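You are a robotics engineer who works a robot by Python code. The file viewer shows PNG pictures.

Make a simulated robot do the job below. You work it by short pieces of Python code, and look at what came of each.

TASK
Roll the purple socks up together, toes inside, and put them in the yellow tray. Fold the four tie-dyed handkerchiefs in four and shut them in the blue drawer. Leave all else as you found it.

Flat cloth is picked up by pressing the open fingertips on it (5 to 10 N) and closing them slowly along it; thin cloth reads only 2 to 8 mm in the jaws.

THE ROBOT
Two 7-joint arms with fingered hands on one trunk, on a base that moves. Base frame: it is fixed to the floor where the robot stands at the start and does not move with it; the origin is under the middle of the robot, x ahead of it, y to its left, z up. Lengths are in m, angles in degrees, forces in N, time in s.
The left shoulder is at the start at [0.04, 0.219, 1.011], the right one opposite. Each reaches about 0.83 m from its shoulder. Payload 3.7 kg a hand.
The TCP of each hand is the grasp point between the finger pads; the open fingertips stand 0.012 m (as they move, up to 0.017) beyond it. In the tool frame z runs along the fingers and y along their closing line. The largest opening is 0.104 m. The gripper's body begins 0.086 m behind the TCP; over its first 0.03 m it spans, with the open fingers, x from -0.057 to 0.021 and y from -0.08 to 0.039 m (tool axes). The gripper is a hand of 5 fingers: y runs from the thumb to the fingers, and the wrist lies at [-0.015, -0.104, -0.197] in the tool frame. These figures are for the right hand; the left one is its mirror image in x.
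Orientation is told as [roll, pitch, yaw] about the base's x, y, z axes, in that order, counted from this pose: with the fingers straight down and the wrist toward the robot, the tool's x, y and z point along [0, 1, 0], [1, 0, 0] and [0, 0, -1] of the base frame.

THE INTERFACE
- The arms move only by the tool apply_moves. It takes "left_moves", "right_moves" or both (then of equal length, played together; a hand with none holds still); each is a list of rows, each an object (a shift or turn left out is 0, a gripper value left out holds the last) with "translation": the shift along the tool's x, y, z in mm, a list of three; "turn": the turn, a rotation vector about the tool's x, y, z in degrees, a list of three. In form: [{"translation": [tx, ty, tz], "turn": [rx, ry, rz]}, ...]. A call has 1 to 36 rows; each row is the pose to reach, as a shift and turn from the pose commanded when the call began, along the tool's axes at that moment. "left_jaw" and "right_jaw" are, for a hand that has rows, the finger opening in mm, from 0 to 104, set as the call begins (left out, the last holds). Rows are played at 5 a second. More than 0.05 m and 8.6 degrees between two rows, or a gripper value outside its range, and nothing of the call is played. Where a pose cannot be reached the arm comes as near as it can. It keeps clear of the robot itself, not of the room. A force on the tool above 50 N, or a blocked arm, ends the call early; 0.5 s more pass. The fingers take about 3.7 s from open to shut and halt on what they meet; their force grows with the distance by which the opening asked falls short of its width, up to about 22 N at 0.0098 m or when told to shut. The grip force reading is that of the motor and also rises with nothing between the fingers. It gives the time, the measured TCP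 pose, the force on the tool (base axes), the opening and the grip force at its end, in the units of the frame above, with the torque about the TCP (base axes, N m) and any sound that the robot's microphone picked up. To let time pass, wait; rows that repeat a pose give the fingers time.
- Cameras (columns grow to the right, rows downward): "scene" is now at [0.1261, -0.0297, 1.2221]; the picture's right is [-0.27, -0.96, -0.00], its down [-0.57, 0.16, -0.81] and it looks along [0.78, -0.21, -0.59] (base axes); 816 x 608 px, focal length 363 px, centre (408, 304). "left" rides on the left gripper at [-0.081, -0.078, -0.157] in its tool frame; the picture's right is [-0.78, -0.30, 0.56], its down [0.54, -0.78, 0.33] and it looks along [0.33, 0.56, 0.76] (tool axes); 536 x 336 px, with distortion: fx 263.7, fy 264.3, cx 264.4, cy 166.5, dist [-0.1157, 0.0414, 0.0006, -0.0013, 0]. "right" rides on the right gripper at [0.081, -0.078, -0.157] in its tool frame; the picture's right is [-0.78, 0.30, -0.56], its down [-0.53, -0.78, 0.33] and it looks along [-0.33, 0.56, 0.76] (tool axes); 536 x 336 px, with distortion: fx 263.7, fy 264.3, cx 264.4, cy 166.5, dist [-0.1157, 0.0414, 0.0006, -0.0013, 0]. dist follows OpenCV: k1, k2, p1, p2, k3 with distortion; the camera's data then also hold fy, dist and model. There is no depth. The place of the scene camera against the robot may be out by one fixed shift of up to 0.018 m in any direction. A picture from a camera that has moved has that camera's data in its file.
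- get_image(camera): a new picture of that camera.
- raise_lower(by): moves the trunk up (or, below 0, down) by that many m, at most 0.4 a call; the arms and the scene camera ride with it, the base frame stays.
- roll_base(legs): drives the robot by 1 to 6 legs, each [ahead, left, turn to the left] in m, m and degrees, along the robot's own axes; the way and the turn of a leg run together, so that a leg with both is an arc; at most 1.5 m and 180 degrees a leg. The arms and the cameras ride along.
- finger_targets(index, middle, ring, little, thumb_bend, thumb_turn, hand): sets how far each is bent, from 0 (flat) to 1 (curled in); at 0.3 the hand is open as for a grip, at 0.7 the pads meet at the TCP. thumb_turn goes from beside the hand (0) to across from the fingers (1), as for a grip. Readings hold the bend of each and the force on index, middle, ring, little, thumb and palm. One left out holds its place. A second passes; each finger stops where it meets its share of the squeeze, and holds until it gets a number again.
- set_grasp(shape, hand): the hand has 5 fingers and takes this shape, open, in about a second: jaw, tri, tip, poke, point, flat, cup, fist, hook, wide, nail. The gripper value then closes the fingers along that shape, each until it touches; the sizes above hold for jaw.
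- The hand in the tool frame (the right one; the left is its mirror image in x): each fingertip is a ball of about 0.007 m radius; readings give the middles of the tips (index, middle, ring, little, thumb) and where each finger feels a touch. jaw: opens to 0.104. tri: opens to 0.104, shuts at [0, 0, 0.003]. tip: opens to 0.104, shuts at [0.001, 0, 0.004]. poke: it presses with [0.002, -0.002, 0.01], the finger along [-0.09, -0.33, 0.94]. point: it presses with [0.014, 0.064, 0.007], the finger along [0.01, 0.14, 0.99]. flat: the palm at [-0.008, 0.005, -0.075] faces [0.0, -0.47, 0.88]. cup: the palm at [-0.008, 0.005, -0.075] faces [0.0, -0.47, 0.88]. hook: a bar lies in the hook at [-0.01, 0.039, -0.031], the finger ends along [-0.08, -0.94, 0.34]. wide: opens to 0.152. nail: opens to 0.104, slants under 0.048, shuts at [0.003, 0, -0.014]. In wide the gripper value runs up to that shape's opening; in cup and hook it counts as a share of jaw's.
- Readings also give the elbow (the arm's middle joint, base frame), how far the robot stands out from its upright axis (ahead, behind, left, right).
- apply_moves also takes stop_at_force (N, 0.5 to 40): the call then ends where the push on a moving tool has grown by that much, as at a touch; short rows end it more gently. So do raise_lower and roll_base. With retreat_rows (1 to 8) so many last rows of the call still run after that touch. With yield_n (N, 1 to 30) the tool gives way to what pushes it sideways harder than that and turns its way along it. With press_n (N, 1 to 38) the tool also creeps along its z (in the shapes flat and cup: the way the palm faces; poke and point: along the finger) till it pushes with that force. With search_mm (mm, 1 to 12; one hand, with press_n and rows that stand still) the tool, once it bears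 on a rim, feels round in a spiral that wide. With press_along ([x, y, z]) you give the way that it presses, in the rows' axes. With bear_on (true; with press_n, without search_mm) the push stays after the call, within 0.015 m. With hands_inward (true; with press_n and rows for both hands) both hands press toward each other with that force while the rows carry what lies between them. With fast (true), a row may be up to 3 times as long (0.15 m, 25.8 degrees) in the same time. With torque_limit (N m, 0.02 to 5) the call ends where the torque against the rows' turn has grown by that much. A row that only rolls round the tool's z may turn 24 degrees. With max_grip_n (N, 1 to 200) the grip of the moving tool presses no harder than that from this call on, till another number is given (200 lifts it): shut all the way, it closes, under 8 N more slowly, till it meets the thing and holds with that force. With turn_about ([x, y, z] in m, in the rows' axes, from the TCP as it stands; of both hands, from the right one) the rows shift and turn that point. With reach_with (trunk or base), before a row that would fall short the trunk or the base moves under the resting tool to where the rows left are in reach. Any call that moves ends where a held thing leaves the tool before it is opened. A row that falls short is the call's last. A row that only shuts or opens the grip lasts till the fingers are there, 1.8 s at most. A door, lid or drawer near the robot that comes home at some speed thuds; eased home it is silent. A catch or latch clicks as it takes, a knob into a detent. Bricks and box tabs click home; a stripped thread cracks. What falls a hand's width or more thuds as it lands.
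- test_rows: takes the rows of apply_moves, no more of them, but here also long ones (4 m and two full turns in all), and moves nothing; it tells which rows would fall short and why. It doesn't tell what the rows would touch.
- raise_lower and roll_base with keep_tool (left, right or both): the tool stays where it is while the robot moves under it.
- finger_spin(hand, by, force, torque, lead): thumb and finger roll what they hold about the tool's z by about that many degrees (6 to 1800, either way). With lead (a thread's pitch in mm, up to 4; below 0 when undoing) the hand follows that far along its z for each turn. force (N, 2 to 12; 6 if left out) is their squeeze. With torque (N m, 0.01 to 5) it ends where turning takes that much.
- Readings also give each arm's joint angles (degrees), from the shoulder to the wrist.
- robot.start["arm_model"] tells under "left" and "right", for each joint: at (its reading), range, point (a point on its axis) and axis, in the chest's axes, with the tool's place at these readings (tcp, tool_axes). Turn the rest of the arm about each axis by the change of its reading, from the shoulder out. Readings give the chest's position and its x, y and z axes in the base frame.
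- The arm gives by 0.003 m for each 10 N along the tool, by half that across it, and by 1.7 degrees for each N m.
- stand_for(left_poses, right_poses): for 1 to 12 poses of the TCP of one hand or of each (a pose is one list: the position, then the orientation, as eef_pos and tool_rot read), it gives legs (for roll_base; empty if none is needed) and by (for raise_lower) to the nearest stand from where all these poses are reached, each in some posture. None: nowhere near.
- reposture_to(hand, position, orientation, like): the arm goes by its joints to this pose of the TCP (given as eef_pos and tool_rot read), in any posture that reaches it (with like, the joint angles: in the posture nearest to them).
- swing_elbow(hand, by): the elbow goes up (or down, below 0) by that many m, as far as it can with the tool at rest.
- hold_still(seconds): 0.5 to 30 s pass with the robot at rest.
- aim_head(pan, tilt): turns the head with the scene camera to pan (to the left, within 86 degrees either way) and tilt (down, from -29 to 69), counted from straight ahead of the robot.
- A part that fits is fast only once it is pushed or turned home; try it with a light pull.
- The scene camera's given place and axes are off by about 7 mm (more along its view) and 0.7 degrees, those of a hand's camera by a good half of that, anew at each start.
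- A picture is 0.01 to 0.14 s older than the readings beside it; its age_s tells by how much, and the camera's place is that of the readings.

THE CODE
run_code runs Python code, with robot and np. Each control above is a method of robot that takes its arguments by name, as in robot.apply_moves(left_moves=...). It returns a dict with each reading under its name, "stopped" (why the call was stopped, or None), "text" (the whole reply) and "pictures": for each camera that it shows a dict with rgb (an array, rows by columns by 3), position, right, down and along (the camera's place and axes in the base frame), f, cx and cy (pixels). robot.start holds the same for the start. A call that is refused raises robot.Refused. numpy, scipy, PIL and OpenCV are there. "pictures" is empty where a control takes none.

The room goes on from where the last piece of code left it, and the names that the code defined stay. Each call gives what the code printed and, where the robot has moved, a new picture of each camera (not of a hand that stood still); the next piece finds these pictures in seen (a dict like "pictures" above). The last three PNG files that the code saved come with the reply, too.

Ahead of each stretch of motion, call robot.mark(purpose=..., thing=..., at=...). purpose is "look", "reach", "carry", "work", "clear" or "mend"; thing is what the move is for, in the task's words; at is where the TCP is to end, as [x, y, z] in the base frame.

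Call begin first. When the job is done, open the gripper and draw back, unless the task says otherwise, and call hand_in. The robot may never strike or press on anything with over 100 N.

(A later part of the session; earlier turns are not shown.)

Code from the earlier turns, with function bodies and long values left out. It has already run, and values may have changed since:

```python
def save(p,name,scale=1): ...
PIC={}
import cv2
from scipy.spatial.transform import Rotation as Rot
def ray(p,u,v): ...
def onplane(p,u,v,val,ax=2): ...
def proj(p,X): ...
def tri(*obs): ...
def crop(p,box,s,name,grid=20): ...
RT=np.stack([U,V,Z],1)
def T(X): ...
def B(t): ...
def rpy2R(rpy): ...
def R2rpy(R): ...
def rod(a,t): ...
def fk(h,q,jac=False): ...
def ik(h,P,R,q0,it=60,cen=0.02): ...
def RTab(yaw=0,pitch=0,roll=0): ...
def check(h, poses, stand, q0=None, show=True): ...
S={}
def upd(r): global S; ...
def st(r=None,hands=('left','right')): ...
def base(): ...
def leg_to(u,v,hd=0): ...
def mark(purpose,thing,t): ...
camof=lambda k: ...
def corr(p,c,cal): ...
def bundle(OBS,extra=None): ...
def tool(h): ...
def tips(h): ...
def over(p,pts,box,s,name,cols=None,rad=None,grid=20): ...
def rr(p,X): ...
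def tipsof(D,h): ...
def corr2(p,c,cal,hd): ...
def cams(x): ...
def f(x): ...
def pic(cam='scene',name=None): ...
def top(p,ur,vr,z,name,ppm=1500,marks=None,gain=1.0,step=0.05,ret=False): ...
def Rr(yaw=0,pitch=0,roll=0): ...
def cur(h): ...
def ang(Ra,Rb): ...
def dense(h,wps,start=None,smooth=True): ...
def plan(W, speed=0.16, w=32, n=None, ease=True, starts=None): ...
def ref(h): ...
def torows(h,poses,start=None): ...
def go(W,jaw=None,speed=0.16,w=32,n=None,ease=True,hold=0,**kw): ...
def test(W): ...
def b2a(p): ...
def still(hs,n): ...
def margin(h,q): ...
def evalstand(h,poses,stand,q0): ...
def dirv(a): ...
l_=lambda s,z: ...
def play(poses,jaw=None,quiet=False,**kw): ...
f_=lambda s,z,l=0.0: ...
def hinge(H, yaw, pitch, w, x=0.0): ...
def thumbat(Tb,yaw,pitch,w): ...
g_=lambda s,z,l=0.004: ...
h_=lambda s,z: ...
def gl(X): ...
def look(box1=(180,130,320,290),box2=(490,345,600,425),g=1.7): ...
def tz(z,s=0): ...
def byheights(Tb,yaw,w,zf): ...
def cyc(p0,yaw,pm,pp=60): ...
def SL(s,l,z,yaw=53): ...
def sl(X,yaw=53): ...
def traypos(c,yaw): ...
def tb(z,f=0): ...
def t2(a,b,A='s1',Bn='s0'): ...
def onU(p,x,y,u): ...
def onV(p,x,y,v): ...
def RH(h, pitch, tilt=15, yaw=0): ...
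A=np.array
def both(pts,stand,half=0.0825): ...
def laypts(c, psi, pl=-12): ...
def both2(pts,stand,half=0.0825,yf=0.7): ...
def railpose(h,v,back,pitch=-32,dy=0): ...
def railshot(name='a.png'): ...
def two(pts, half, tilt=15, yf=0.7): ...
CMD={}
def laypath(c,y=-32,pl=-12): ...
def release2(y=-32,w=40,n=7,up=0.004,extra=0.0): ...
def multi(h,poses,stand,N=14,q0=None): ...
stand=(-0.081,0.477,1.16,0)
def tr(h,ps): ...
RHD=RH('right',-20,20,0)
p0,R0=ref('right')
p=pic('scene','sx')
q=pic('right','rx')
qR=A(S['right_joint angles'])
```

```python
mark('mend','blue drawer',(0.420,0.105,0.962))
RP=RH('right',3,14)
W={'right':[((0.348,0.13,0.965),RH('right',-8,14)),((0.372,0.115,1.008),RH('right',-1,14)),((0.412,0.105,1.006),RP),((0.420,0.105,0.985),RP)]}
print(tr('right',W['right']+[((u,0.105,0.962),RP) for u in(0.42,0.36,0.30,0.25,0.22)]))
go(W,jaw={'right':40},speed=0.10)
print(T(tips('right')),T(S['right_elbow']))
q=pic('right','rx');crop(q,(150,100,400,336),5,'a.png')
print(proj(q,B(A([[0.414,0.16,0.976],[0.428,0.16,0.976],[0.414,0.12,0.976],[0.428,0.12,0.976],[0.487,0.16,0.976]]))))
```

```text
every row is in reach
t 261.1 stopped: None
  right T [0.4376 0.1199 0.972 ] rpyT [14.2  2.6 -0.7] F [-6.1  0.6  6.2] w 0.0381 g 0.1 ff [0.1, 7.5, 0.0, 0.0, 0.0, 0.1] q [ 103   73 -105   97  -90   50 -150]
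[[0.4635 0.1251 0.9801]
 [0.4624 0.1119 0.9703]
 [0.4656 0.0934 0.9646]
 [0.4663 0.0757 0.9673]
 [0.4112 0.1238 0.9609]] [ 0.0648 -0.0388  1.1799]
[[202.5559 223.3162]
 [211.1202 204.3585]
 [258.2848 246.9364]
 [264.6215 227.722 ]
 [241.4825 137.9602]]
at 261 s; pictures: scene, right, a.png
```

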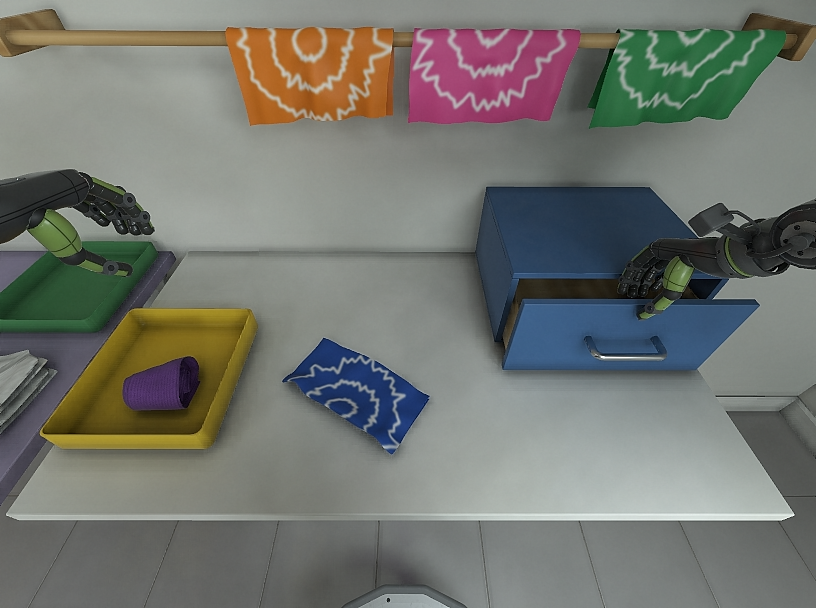

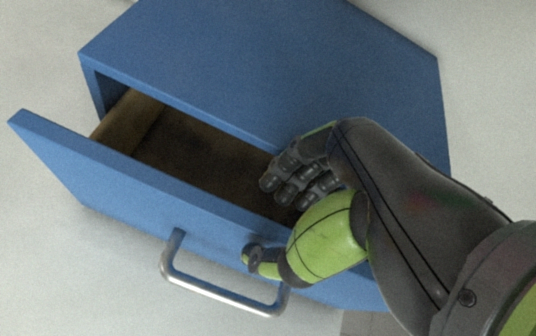

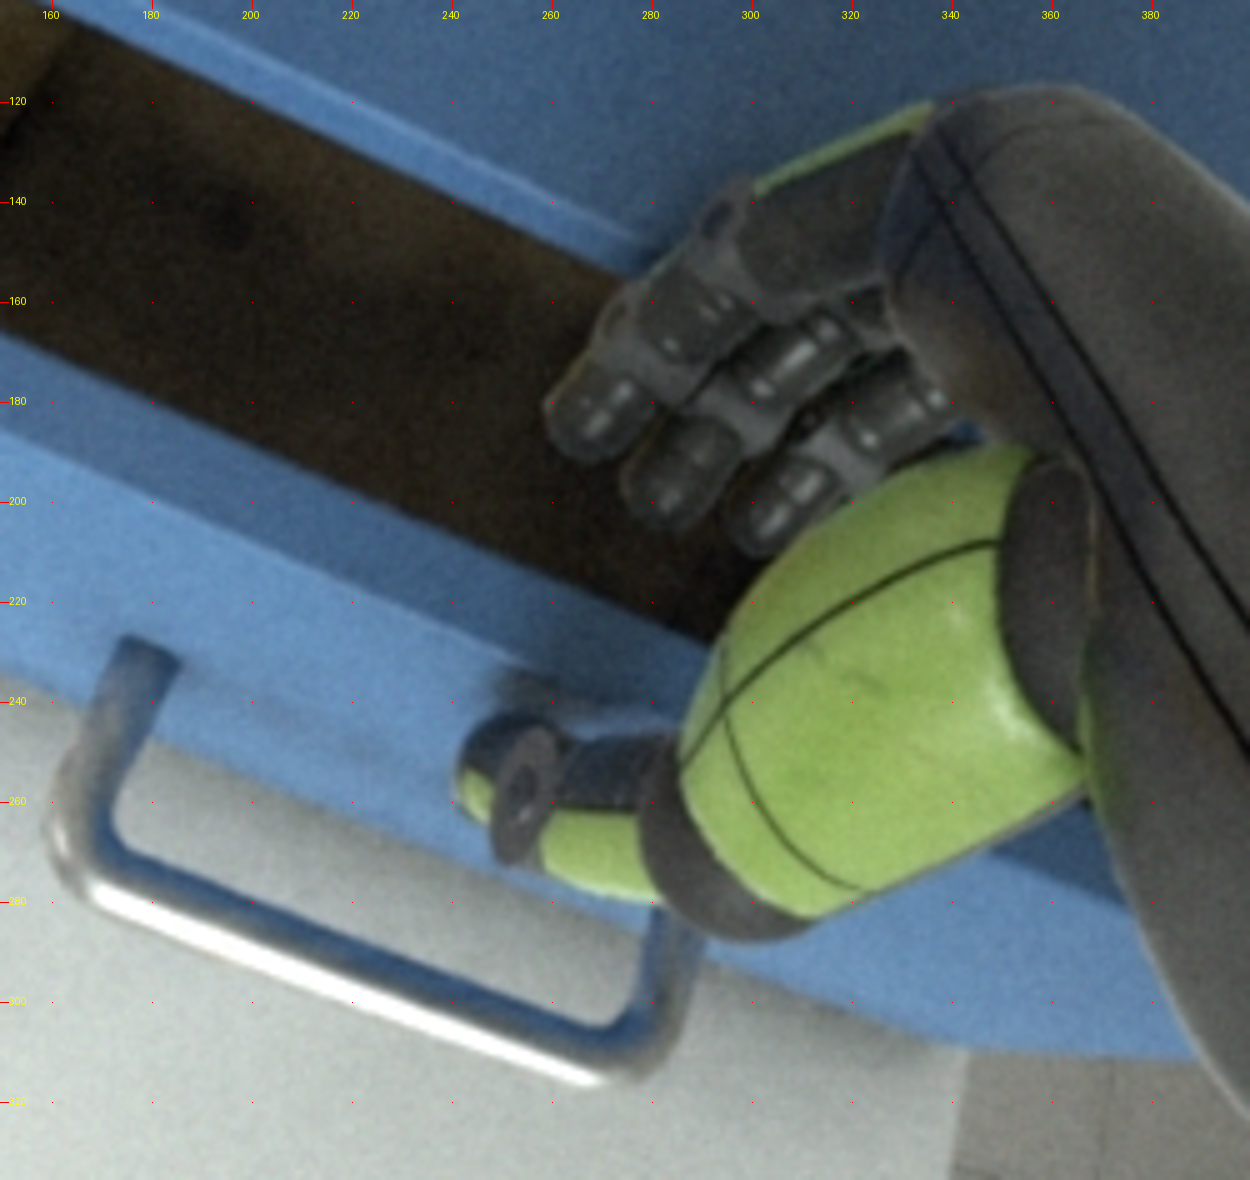

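```python
r=robot.get_image(camera='right');print(r['text'][:1500])
print(T(r['pictures']['right']['position']),T(PIC['rx']['position']))
print(CMD.get('right'))
print(robot.test_rows(right_moves=[{'translation':[0,0,0]}])['text'], tips('right'))
```

```text
taken
[0.368  0.1614 1.1476] [0.3697 0.1628 1.1472]
None
every row is in reach
right fingertips at the last pose, as now bent (base frame): [[0.479, -0.055, 0.965], [0.47, -0.068, 0.961], [0.466, -0.086, 0.961], [0.462, -0.103, 0.969], [0.425, -0.039, 0.967]] [[ 0.4771 -0.0535  0.9801]
 [ 0.4713 -0.0654  0.9703]
 [ 0.4674 -0.0837  0.9646]
 [ 0.4616 -0.1005  0.9673]
 [ 0.428  -0.0355  0.9609]]
at 261 s; pictures: scene
```

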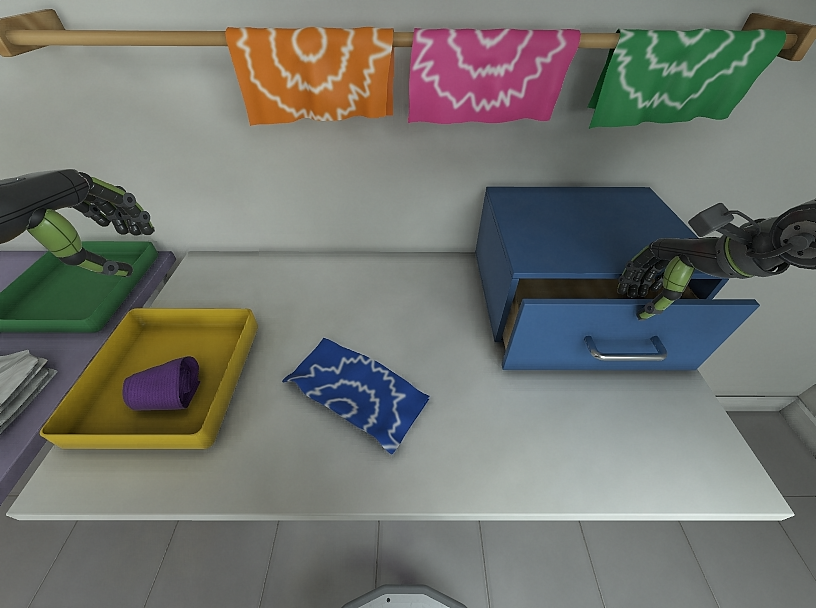

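```python
import types
G=globals();used={}
for n,f in list(G.items()):
    if isinstance(f,types.FunctionType) and f.__globals__ is G:
        names=set(f.__code__.co_names)
        for c in f.__code__.co_consts:
            if isinstance(c,types.CodeType): names|=set(c.co_names)
        for x in names:
            if x in G and not isinstance(G[x],(types.FunctionType,types.ModuleType,type)): used.setdefault(x,[]).append(n)
print(used)
print(np.round(R0,3))
```

```text
{'PIC': ['tri', 'crop', 'pic', 'bundle', 'cams', 'top', 't2', 'onU', 'onV'], 'RT': ['T', 'B', 'RTab', 'check', 'st', 'cur', 'evalstand', 'multi'], 'R0': ['rpy2R', 'R2rpy'], 'AMn': ['fk', 'ik', 'check', 'margin', 'multi'], 'r_': ['ik', 'bundle', 'plan'], 'Z': ['check', 'leg_to', 'corr2', 'cams', 'b2a', 'f_', 'l_', 'g_', 'h_', 'multi'], 'S': ['st', 'upd', 'base', 'leg_to', 'pic', 'tool', 'tips', 'cur'], 'robot': ['pic', 'mark', 'play', 'test', 'tr'], 'CAL': ['pic'], 'x': ['bundle'], 'HD': ['cams'], 'CMD': ['ref', 'play'], 'FL': ['f_'], 'toe': ['f_'], 'FD': ['f_'], 'heel': ['l_'], 'DL': ['g_', 'gl'], 'D': ['g_', 'gl', 'tz'], 'O': ['g_', 'gl'], 'G0': ['h_'], 'D2': ['h_'], 'Tb': ['tz', 'tb'], 'd': ['tb'], 'qR': ['both', 'both2'], 'A': ['both', 'laypts', 'railpose', 'two', 'laypath', 'multi', 'tr'], 'qL': ['both', 'both2'], 'RAIL': ['railpose', 'railshot'], 'DZ': ['railpose', 'two'], 'rng': ['multi']}
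[[-0.128  0.938  0.323]
 [ 0.941  0.011  0.339]
 [ 0.315  0.347 -0.884]]
at 261 s; pictures: none, as the robot has not moved
```

```python
def _mk():
    K=np.array([[0,1,0],[1,0,0],[0,0,-1.]]).T
    def rpy2R(rpy): return Rot.from_euler('xyz',rpy,degrees=True).as_matrix()@K
    def R2rpy(R): return Rot.from_matrix(R@K.T).as_euler('xyz',degrees=True)
    return rpy2R,R2rpy,K
rpy2R,R2rpy,R0=_mk(); CMD={}
print(tips('right'))
RP=RH('right',3,14)
mark('mend','blue drawer',(0.421,0.118,0.962))
print(tr('right',[((u,0.118,0.962),RP) for u in(0.421,0.36,0.30,0.25,0.22)]))
go({'right':[((0.427,0.119,0.970),RP),((0.4215,0.118,0.962),RP)]},speed=0.05)
play(still(['right'],4),jaw={'right':0})
print(T(tips('right')))
```

```text
[[ 0.4783 -0.0522  0.9685]
 [ 0.4696 -0.0657  0.9643]
 [ 0.4649 -0.0847  0.964 ]
 [ 0.4621 -0.1006  0.9718]
 [ 0.4246 -0.0375  0.9702]]
every row is in reach
t 262.8 stopped: None
  right T [0.4228 0.1161 0.9589] rpyT [14.2  3.5 -0.2] F [-0.5  0.   0.2] w 0.0396 g 0.0 ff [0.0, 0.0, 0.1, 0.1, 0.0, 0.0] q [ 102   76 -106  100  -91   50 -150]
t 265.1 stopped: None
  right T [0.4227 0.1163 0.9586] rpyT [14.2  3.4  0.1] F [2.1 0.6 0.1] w 0.0114 g 22.3 ff [11.0, 4.9, 3.6, 2.6, 19.9, 0.0] q [ 102   76 -106  100  -91   50 -151]
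[[0.4366 0.1233 0.9552]
 [0.4382 0.1058 0.9523]
 [0.4383 0.0898 0.9508]
 [0.4374 0.0707 0.9587]
 [0.4148 0.1166 0.9568]]
at 265 s; pictures: scene, right
```

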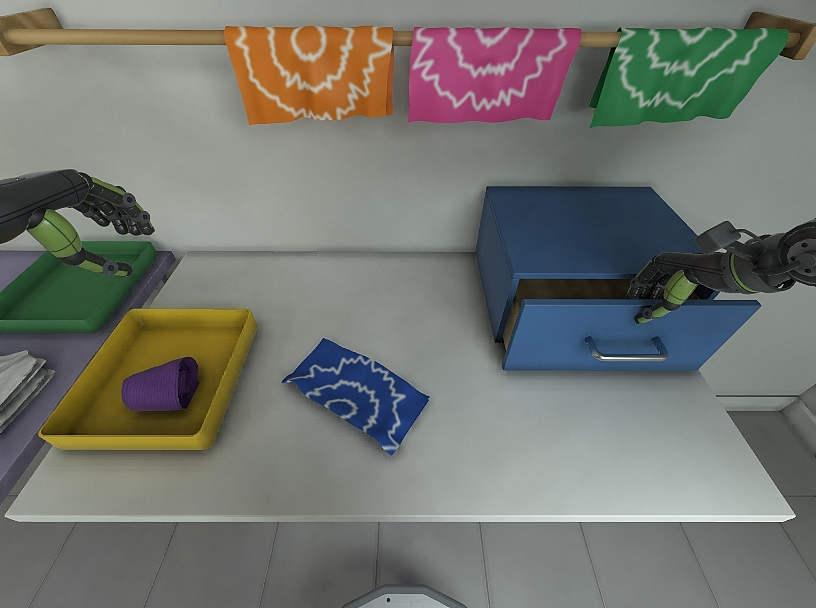

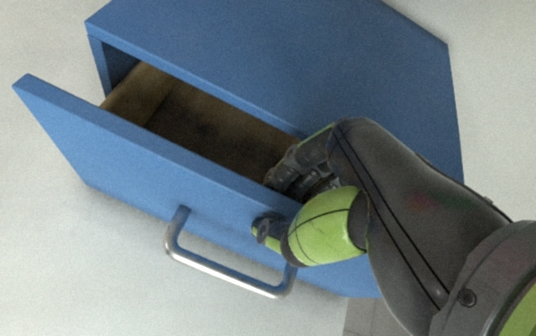

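```python
CMD={}
mark('work','blue drawer',(0.25,0.116,0.959))
pp,RR=ref('right')
go({'right':[(pp+[-0.105,0,0],RR)]},speed=0.08)
r=play({'right':[(pp+[-x,0,0],RR) for x in np.arange(0.11,0.186,0.005)]},stop_at_force=9)
p=pic('scene','sx');crop(p,(470,240,816,500),5,'a.png')
```

```text
t 267.1 stopped: None
  right T [0.3192 0.1161 0.9582] rpyT [14.1  3.3  0.2] F [5.  0.4 0.5] w 0.0114 g 22.3 ff [11.6, 5.6, 4.7, 2.8, 19.3, 0.0] q [ 102   95 -103  121  -96   54 -147]
t 270.7 stopped: None
  right T [0.2382 0.1163 0.9578] rpyT [14.1  3.4  0.2] F [ 5.4  1.  -1.4] w 0.0112 g 21.6 ff [11.3, 5.0, 5.2, 2.7, 18.8, 0.0] q [ 103  111 -102  134  -96   58 -151]
at 271 s; pictures: scene, right, a.png
```

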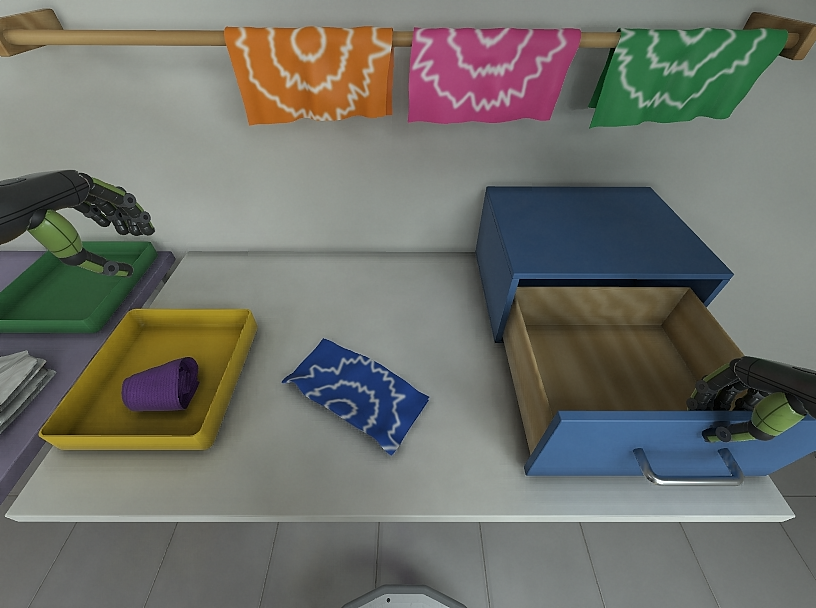

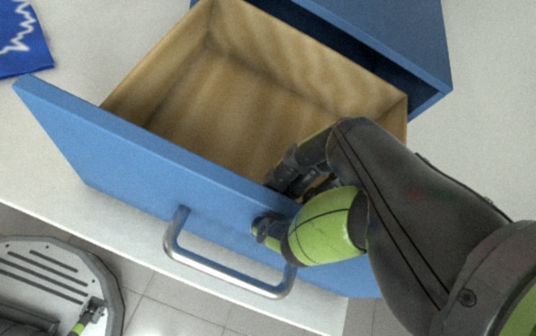

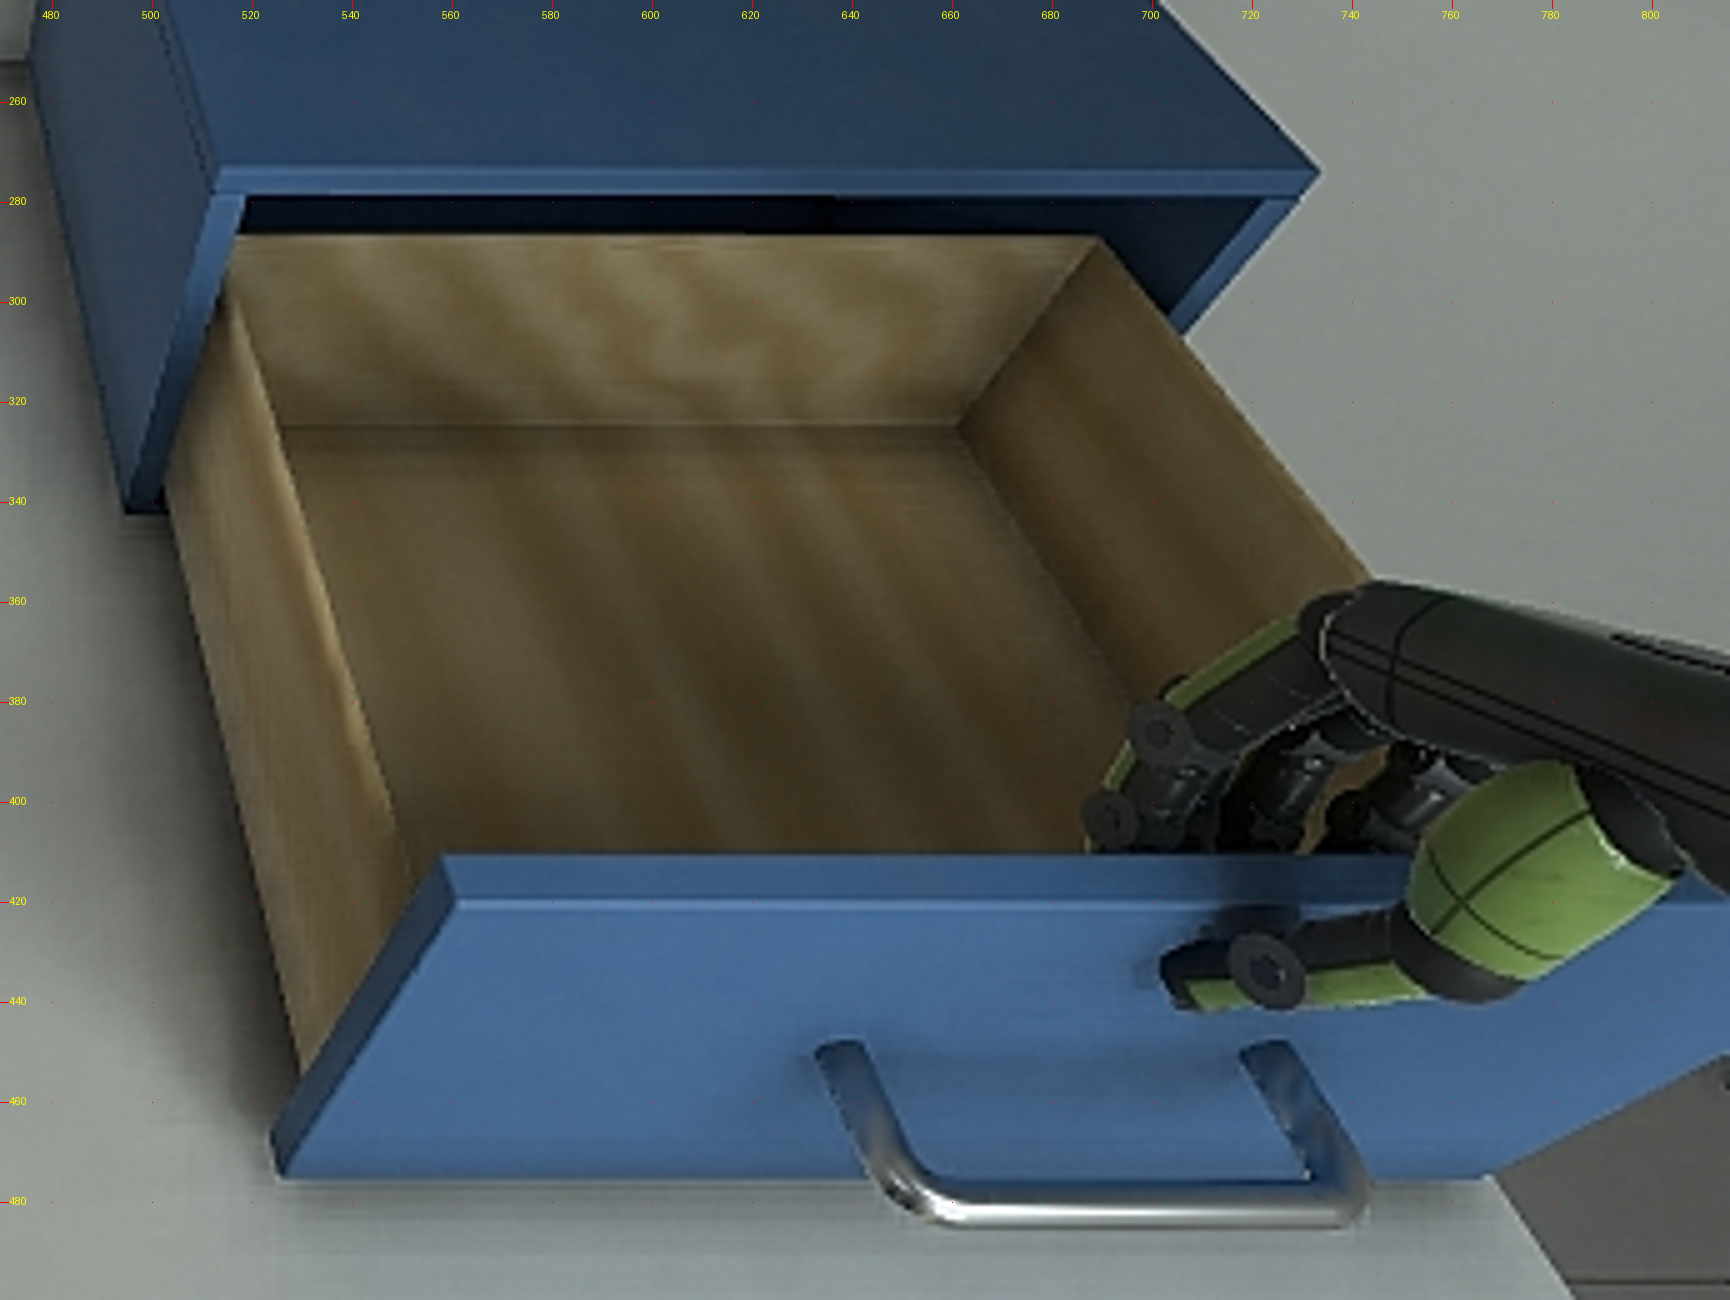

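```python
q=pic('right','rx');p=PIC['sx'];PIC['dr_s']=p;PIC['dr_r']=q
crop(q,(80,0,460,200),5,'a.png')
X,e=tri((p,689.5,287),(q,406,94));print(T(X),e)
for z in(0.82,0.83,0.84):
    print(z,[np.round(T(onplane(p,*b,z))[:2],3).tolist() for b in[(530,325),(661,325),(690,375)]],[np.round(T(onplane(q,*b,z))[:2],3).tolist() for b in[(206,46),(146,127),(330,110)]])
for z in(0.92,0.93):
    print(z,[np.round(T(onplane(p,*b,z))[:2],3).tolist() for b in[(519,300),(549,400),(689,287),(743,355)]],[np.round(T(onplane(q,*b,z))[:2],3).tolist() for b in[(200,3),(102,107),(300,40)]])
def strip(p,col,z=0.806,box=((0.22,0.60),(0.34,0.76)),ppm=2000):
    im,uu,vv=top(p,*box,z,None,ppm=ppm,ret=True);f=im.astype(float)
    sat=(f.max(2)-f.min(2))/(f.max(2)+1);mk=(sat>0.28).astype(np.uint8)
    mk=cv2.morphologyEx(mk,cv2.MORPH_CLOSE,np.ones((21,21),np.uint8))
    n,lab,stt,_=cv2.connectedComponentsWithStats(mk);k=1+np.argmax(stt[1:,4]);mk=lab==k
    pts=np.c_[uu[mk],vv[mk]];c=pts.mean(0);e,V=np.linalg.eigh(np.cov(pts.T));ax=V[:,1]*np.sign(V[1,1]);psi=np.degrees(np.arctan2(ax[1],ax[0]))
    a=(pts-c)@ax;b=(pts-c)@A([-ax[1],ax[0]])
    print('centre',np.round(c,4),'heading %.1f'%psi,'along',np.round(np.percentile(a,[0.2,99.8]),3),'across',np.round(np.percentile(b,[0.5,99.5]),3),'area %.4f'%(mk.sum()/ppm**2))
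    return c,psi
cS,psi=strip(p,None)
```

```text
[ 0.517  -0.0334  0.9213] [0.0003, 0.0003]
0.82 [[0.514, 0.228], [0.515, -0.033], [0.399, -0.027]] [[0.513, 0.275], [0.33, 0.273], [0.516, 0.039]]
0.83 [[0.505, 0.233], [0.507, -0.024], [0.392, -0.018]] [[0.502, 0.272], [0.325, 0.27], [0.505, 0.043]]
0.84 [[0.497, 0.237], [0.498, -0.014], [0.386, -0.009]] [[0.491, 0.268], [0.32, 0.266], [0.494, 0.047]]
0.92 [[0.484, 0.279], [0.292, 0.279], [0.519, -0.034], [0.369, -0.035]] [[0.469, 0.278], [0.279, 0.279], [0.5, 0.144]]
0.93 [[0.474, 0.283], [0.286, 0.283], [0.508, -0.023], [0.361, -0.023]] [[0.455, 0.272], [0.274, 0.273], [0.485, 0.145]]
centre [0.3804 0.5608] heading 56.5 along [-0.119  0.121] across [-0.06   0.059] area 0.0277
at 271 s; pictures: a.png
```

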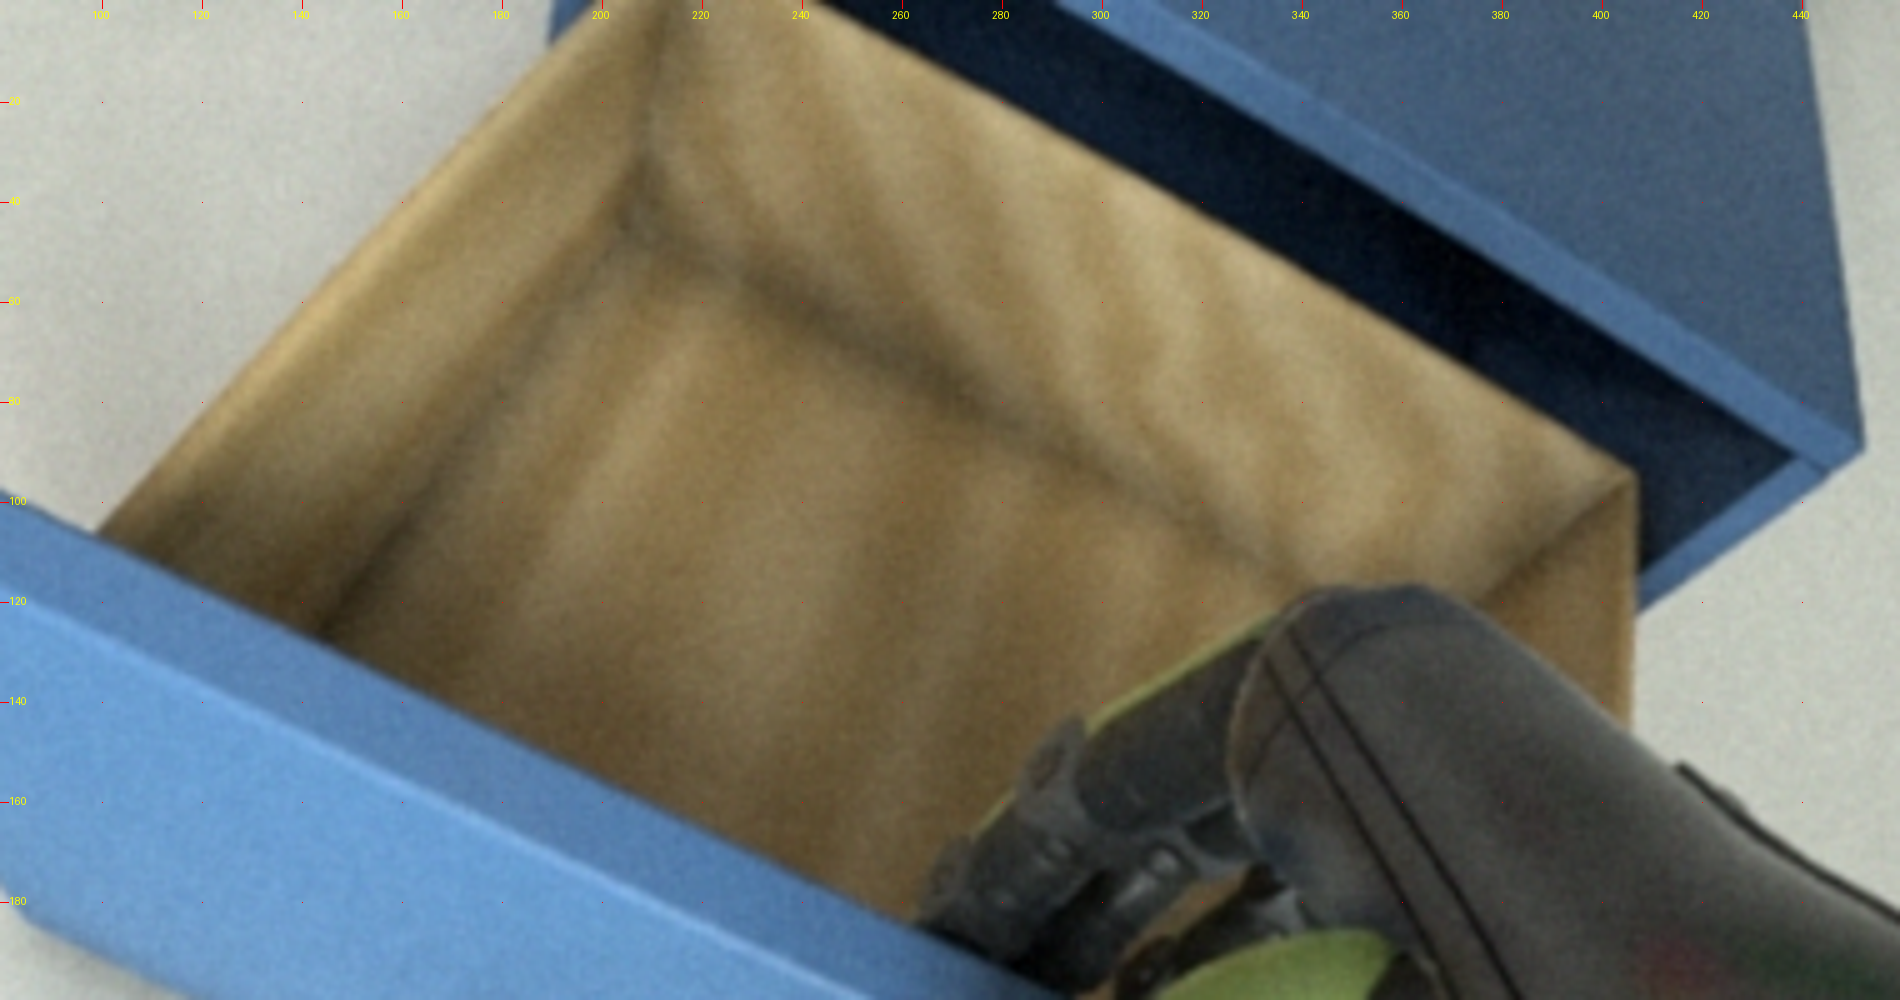

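```python
mark('clear','blue drawer',(0.26,0.13,1.02))
pp,RR=ref('right')
play({'right':[(pp+[0.001,0,z],RR) for z in(0,0.001,0.006,0.016,0.03)]},jaw={'right':32},quiet=True)
mark('reach','blue handkerchief',(cS[0],cS[1],0.822))
def pinchpose(c,psi,z,off=0.004): return (A([c[0],c[1],z])+off*dirv(psi+90),Rr(psi,-1))
W={'right':[((0.27,0.17,1.035),RH('right',2,10,6)),((0.33,0.36,1.03),Rr(25,0)),(pinchpose(cS,psi,0.92)[0]+[-0.005,-0.015,0],Rr(psi-6,0)),pinchpose(cS,psi,0.855),pinchpose(cS,psi,0.826)]}
print(tr('right',W['right']))
go(W,speed=0.18)
print(T(S['right_elbow']))
q=pic('right','rx');top('rx',(0.25,0.52),(0.40,0.72),0.805,'a.png',ppm=3000,gain=1.2,step=0.02,marks=list(T(tips('right')))+[cS])
```

```text
every row is in reach
t 277.8 stopped: None
  right T [0.3783 0.5624 0.8251] rpyT [-0.  -0.6 56.1] F [-0.4 -0.4  0.3] w 0.0334 g 0.1 ff [0.1, 0.0, 0.1, 0.1, 0.0, 0.0] q [  81   16 -104   94 -123   41 -143]
[0.2639 0.1899 1.107 ]
at 278 s; pictures: scene, right, a.png
```

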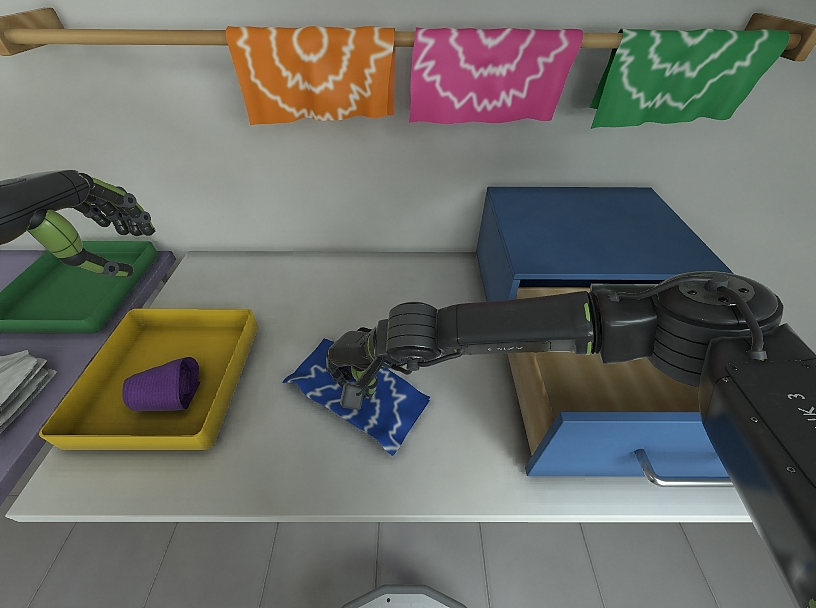

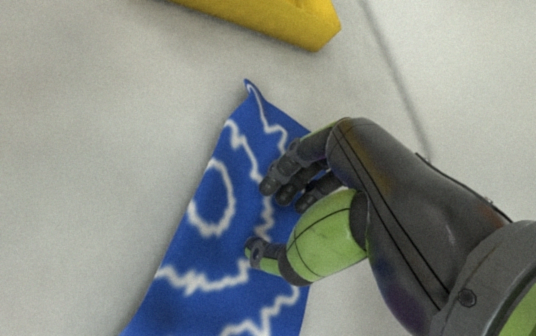

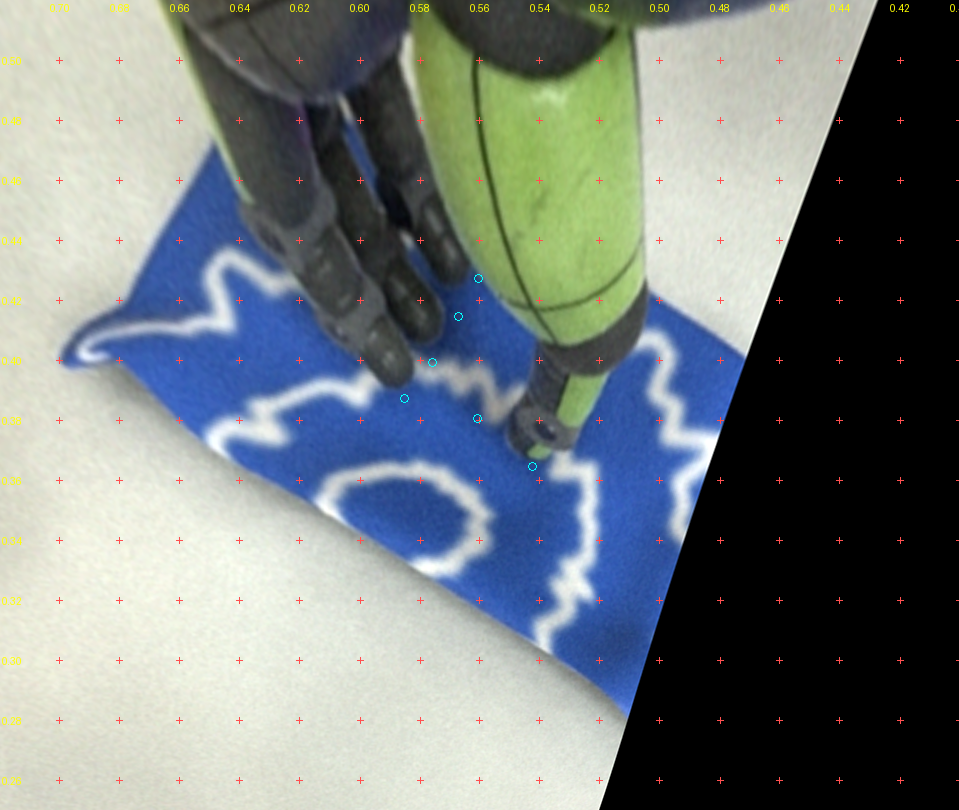

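```python
mark('work','blue handkerchief',(cS[0],cS[1],0.88))
go({'right':[pinchpose(cS+0.001*dirv(psi)[:2],psi,0.817)]},speed=0.05,quiet=True)
play(still(['right'],3),press_n=6)
play(still(['right'],6),jaw={'right':0},press_n=6,max_grip_n=200)
pp,RR=ref('right')
go({'right':[(pp+[0,0,0.06],RR)]},speed=0.06)
look((120,80,380,336),(270,310,450,470),g=1.4)
```

```text
t 279.7 stopped: None
  right T [0.3787 0.5638 0.8154] rpyT [-0.  -0.6 56.1] F [-0.5 -0.7  7.5] w 0.0327 g 0.1 ff [0.0, 0.1, 0.0, 0.0, 0.0, 0.0] q [  80   15 -105   93 -124   40 -143]
t 282.6 stopped: None
  right T [0.379  0.5638 0.8157] rpyT [ 0.  -0.7 56.1] F [-0.9 -1.8  6.2] w 0.0 g 21.8 ff [0.0, 0.0, 0.1, 0.0, 0.1, 0.1] q [  80   15 -105   93 -124   40 -143]
t 284.3 stopped: None
  right T [0.3784 0.5632 0.8724] rpyT [ 0.  -0.7 56.1] F [-0.3 -0.1  0.3] w 0.0 g 22.5 ff [0.0, 0.0, 0.1, 0.1, 0.0, 0.0] q [  86   17 -102   97 -117   44 -144]
at 284 s; pictures: scene, right, a.png, b.png
```

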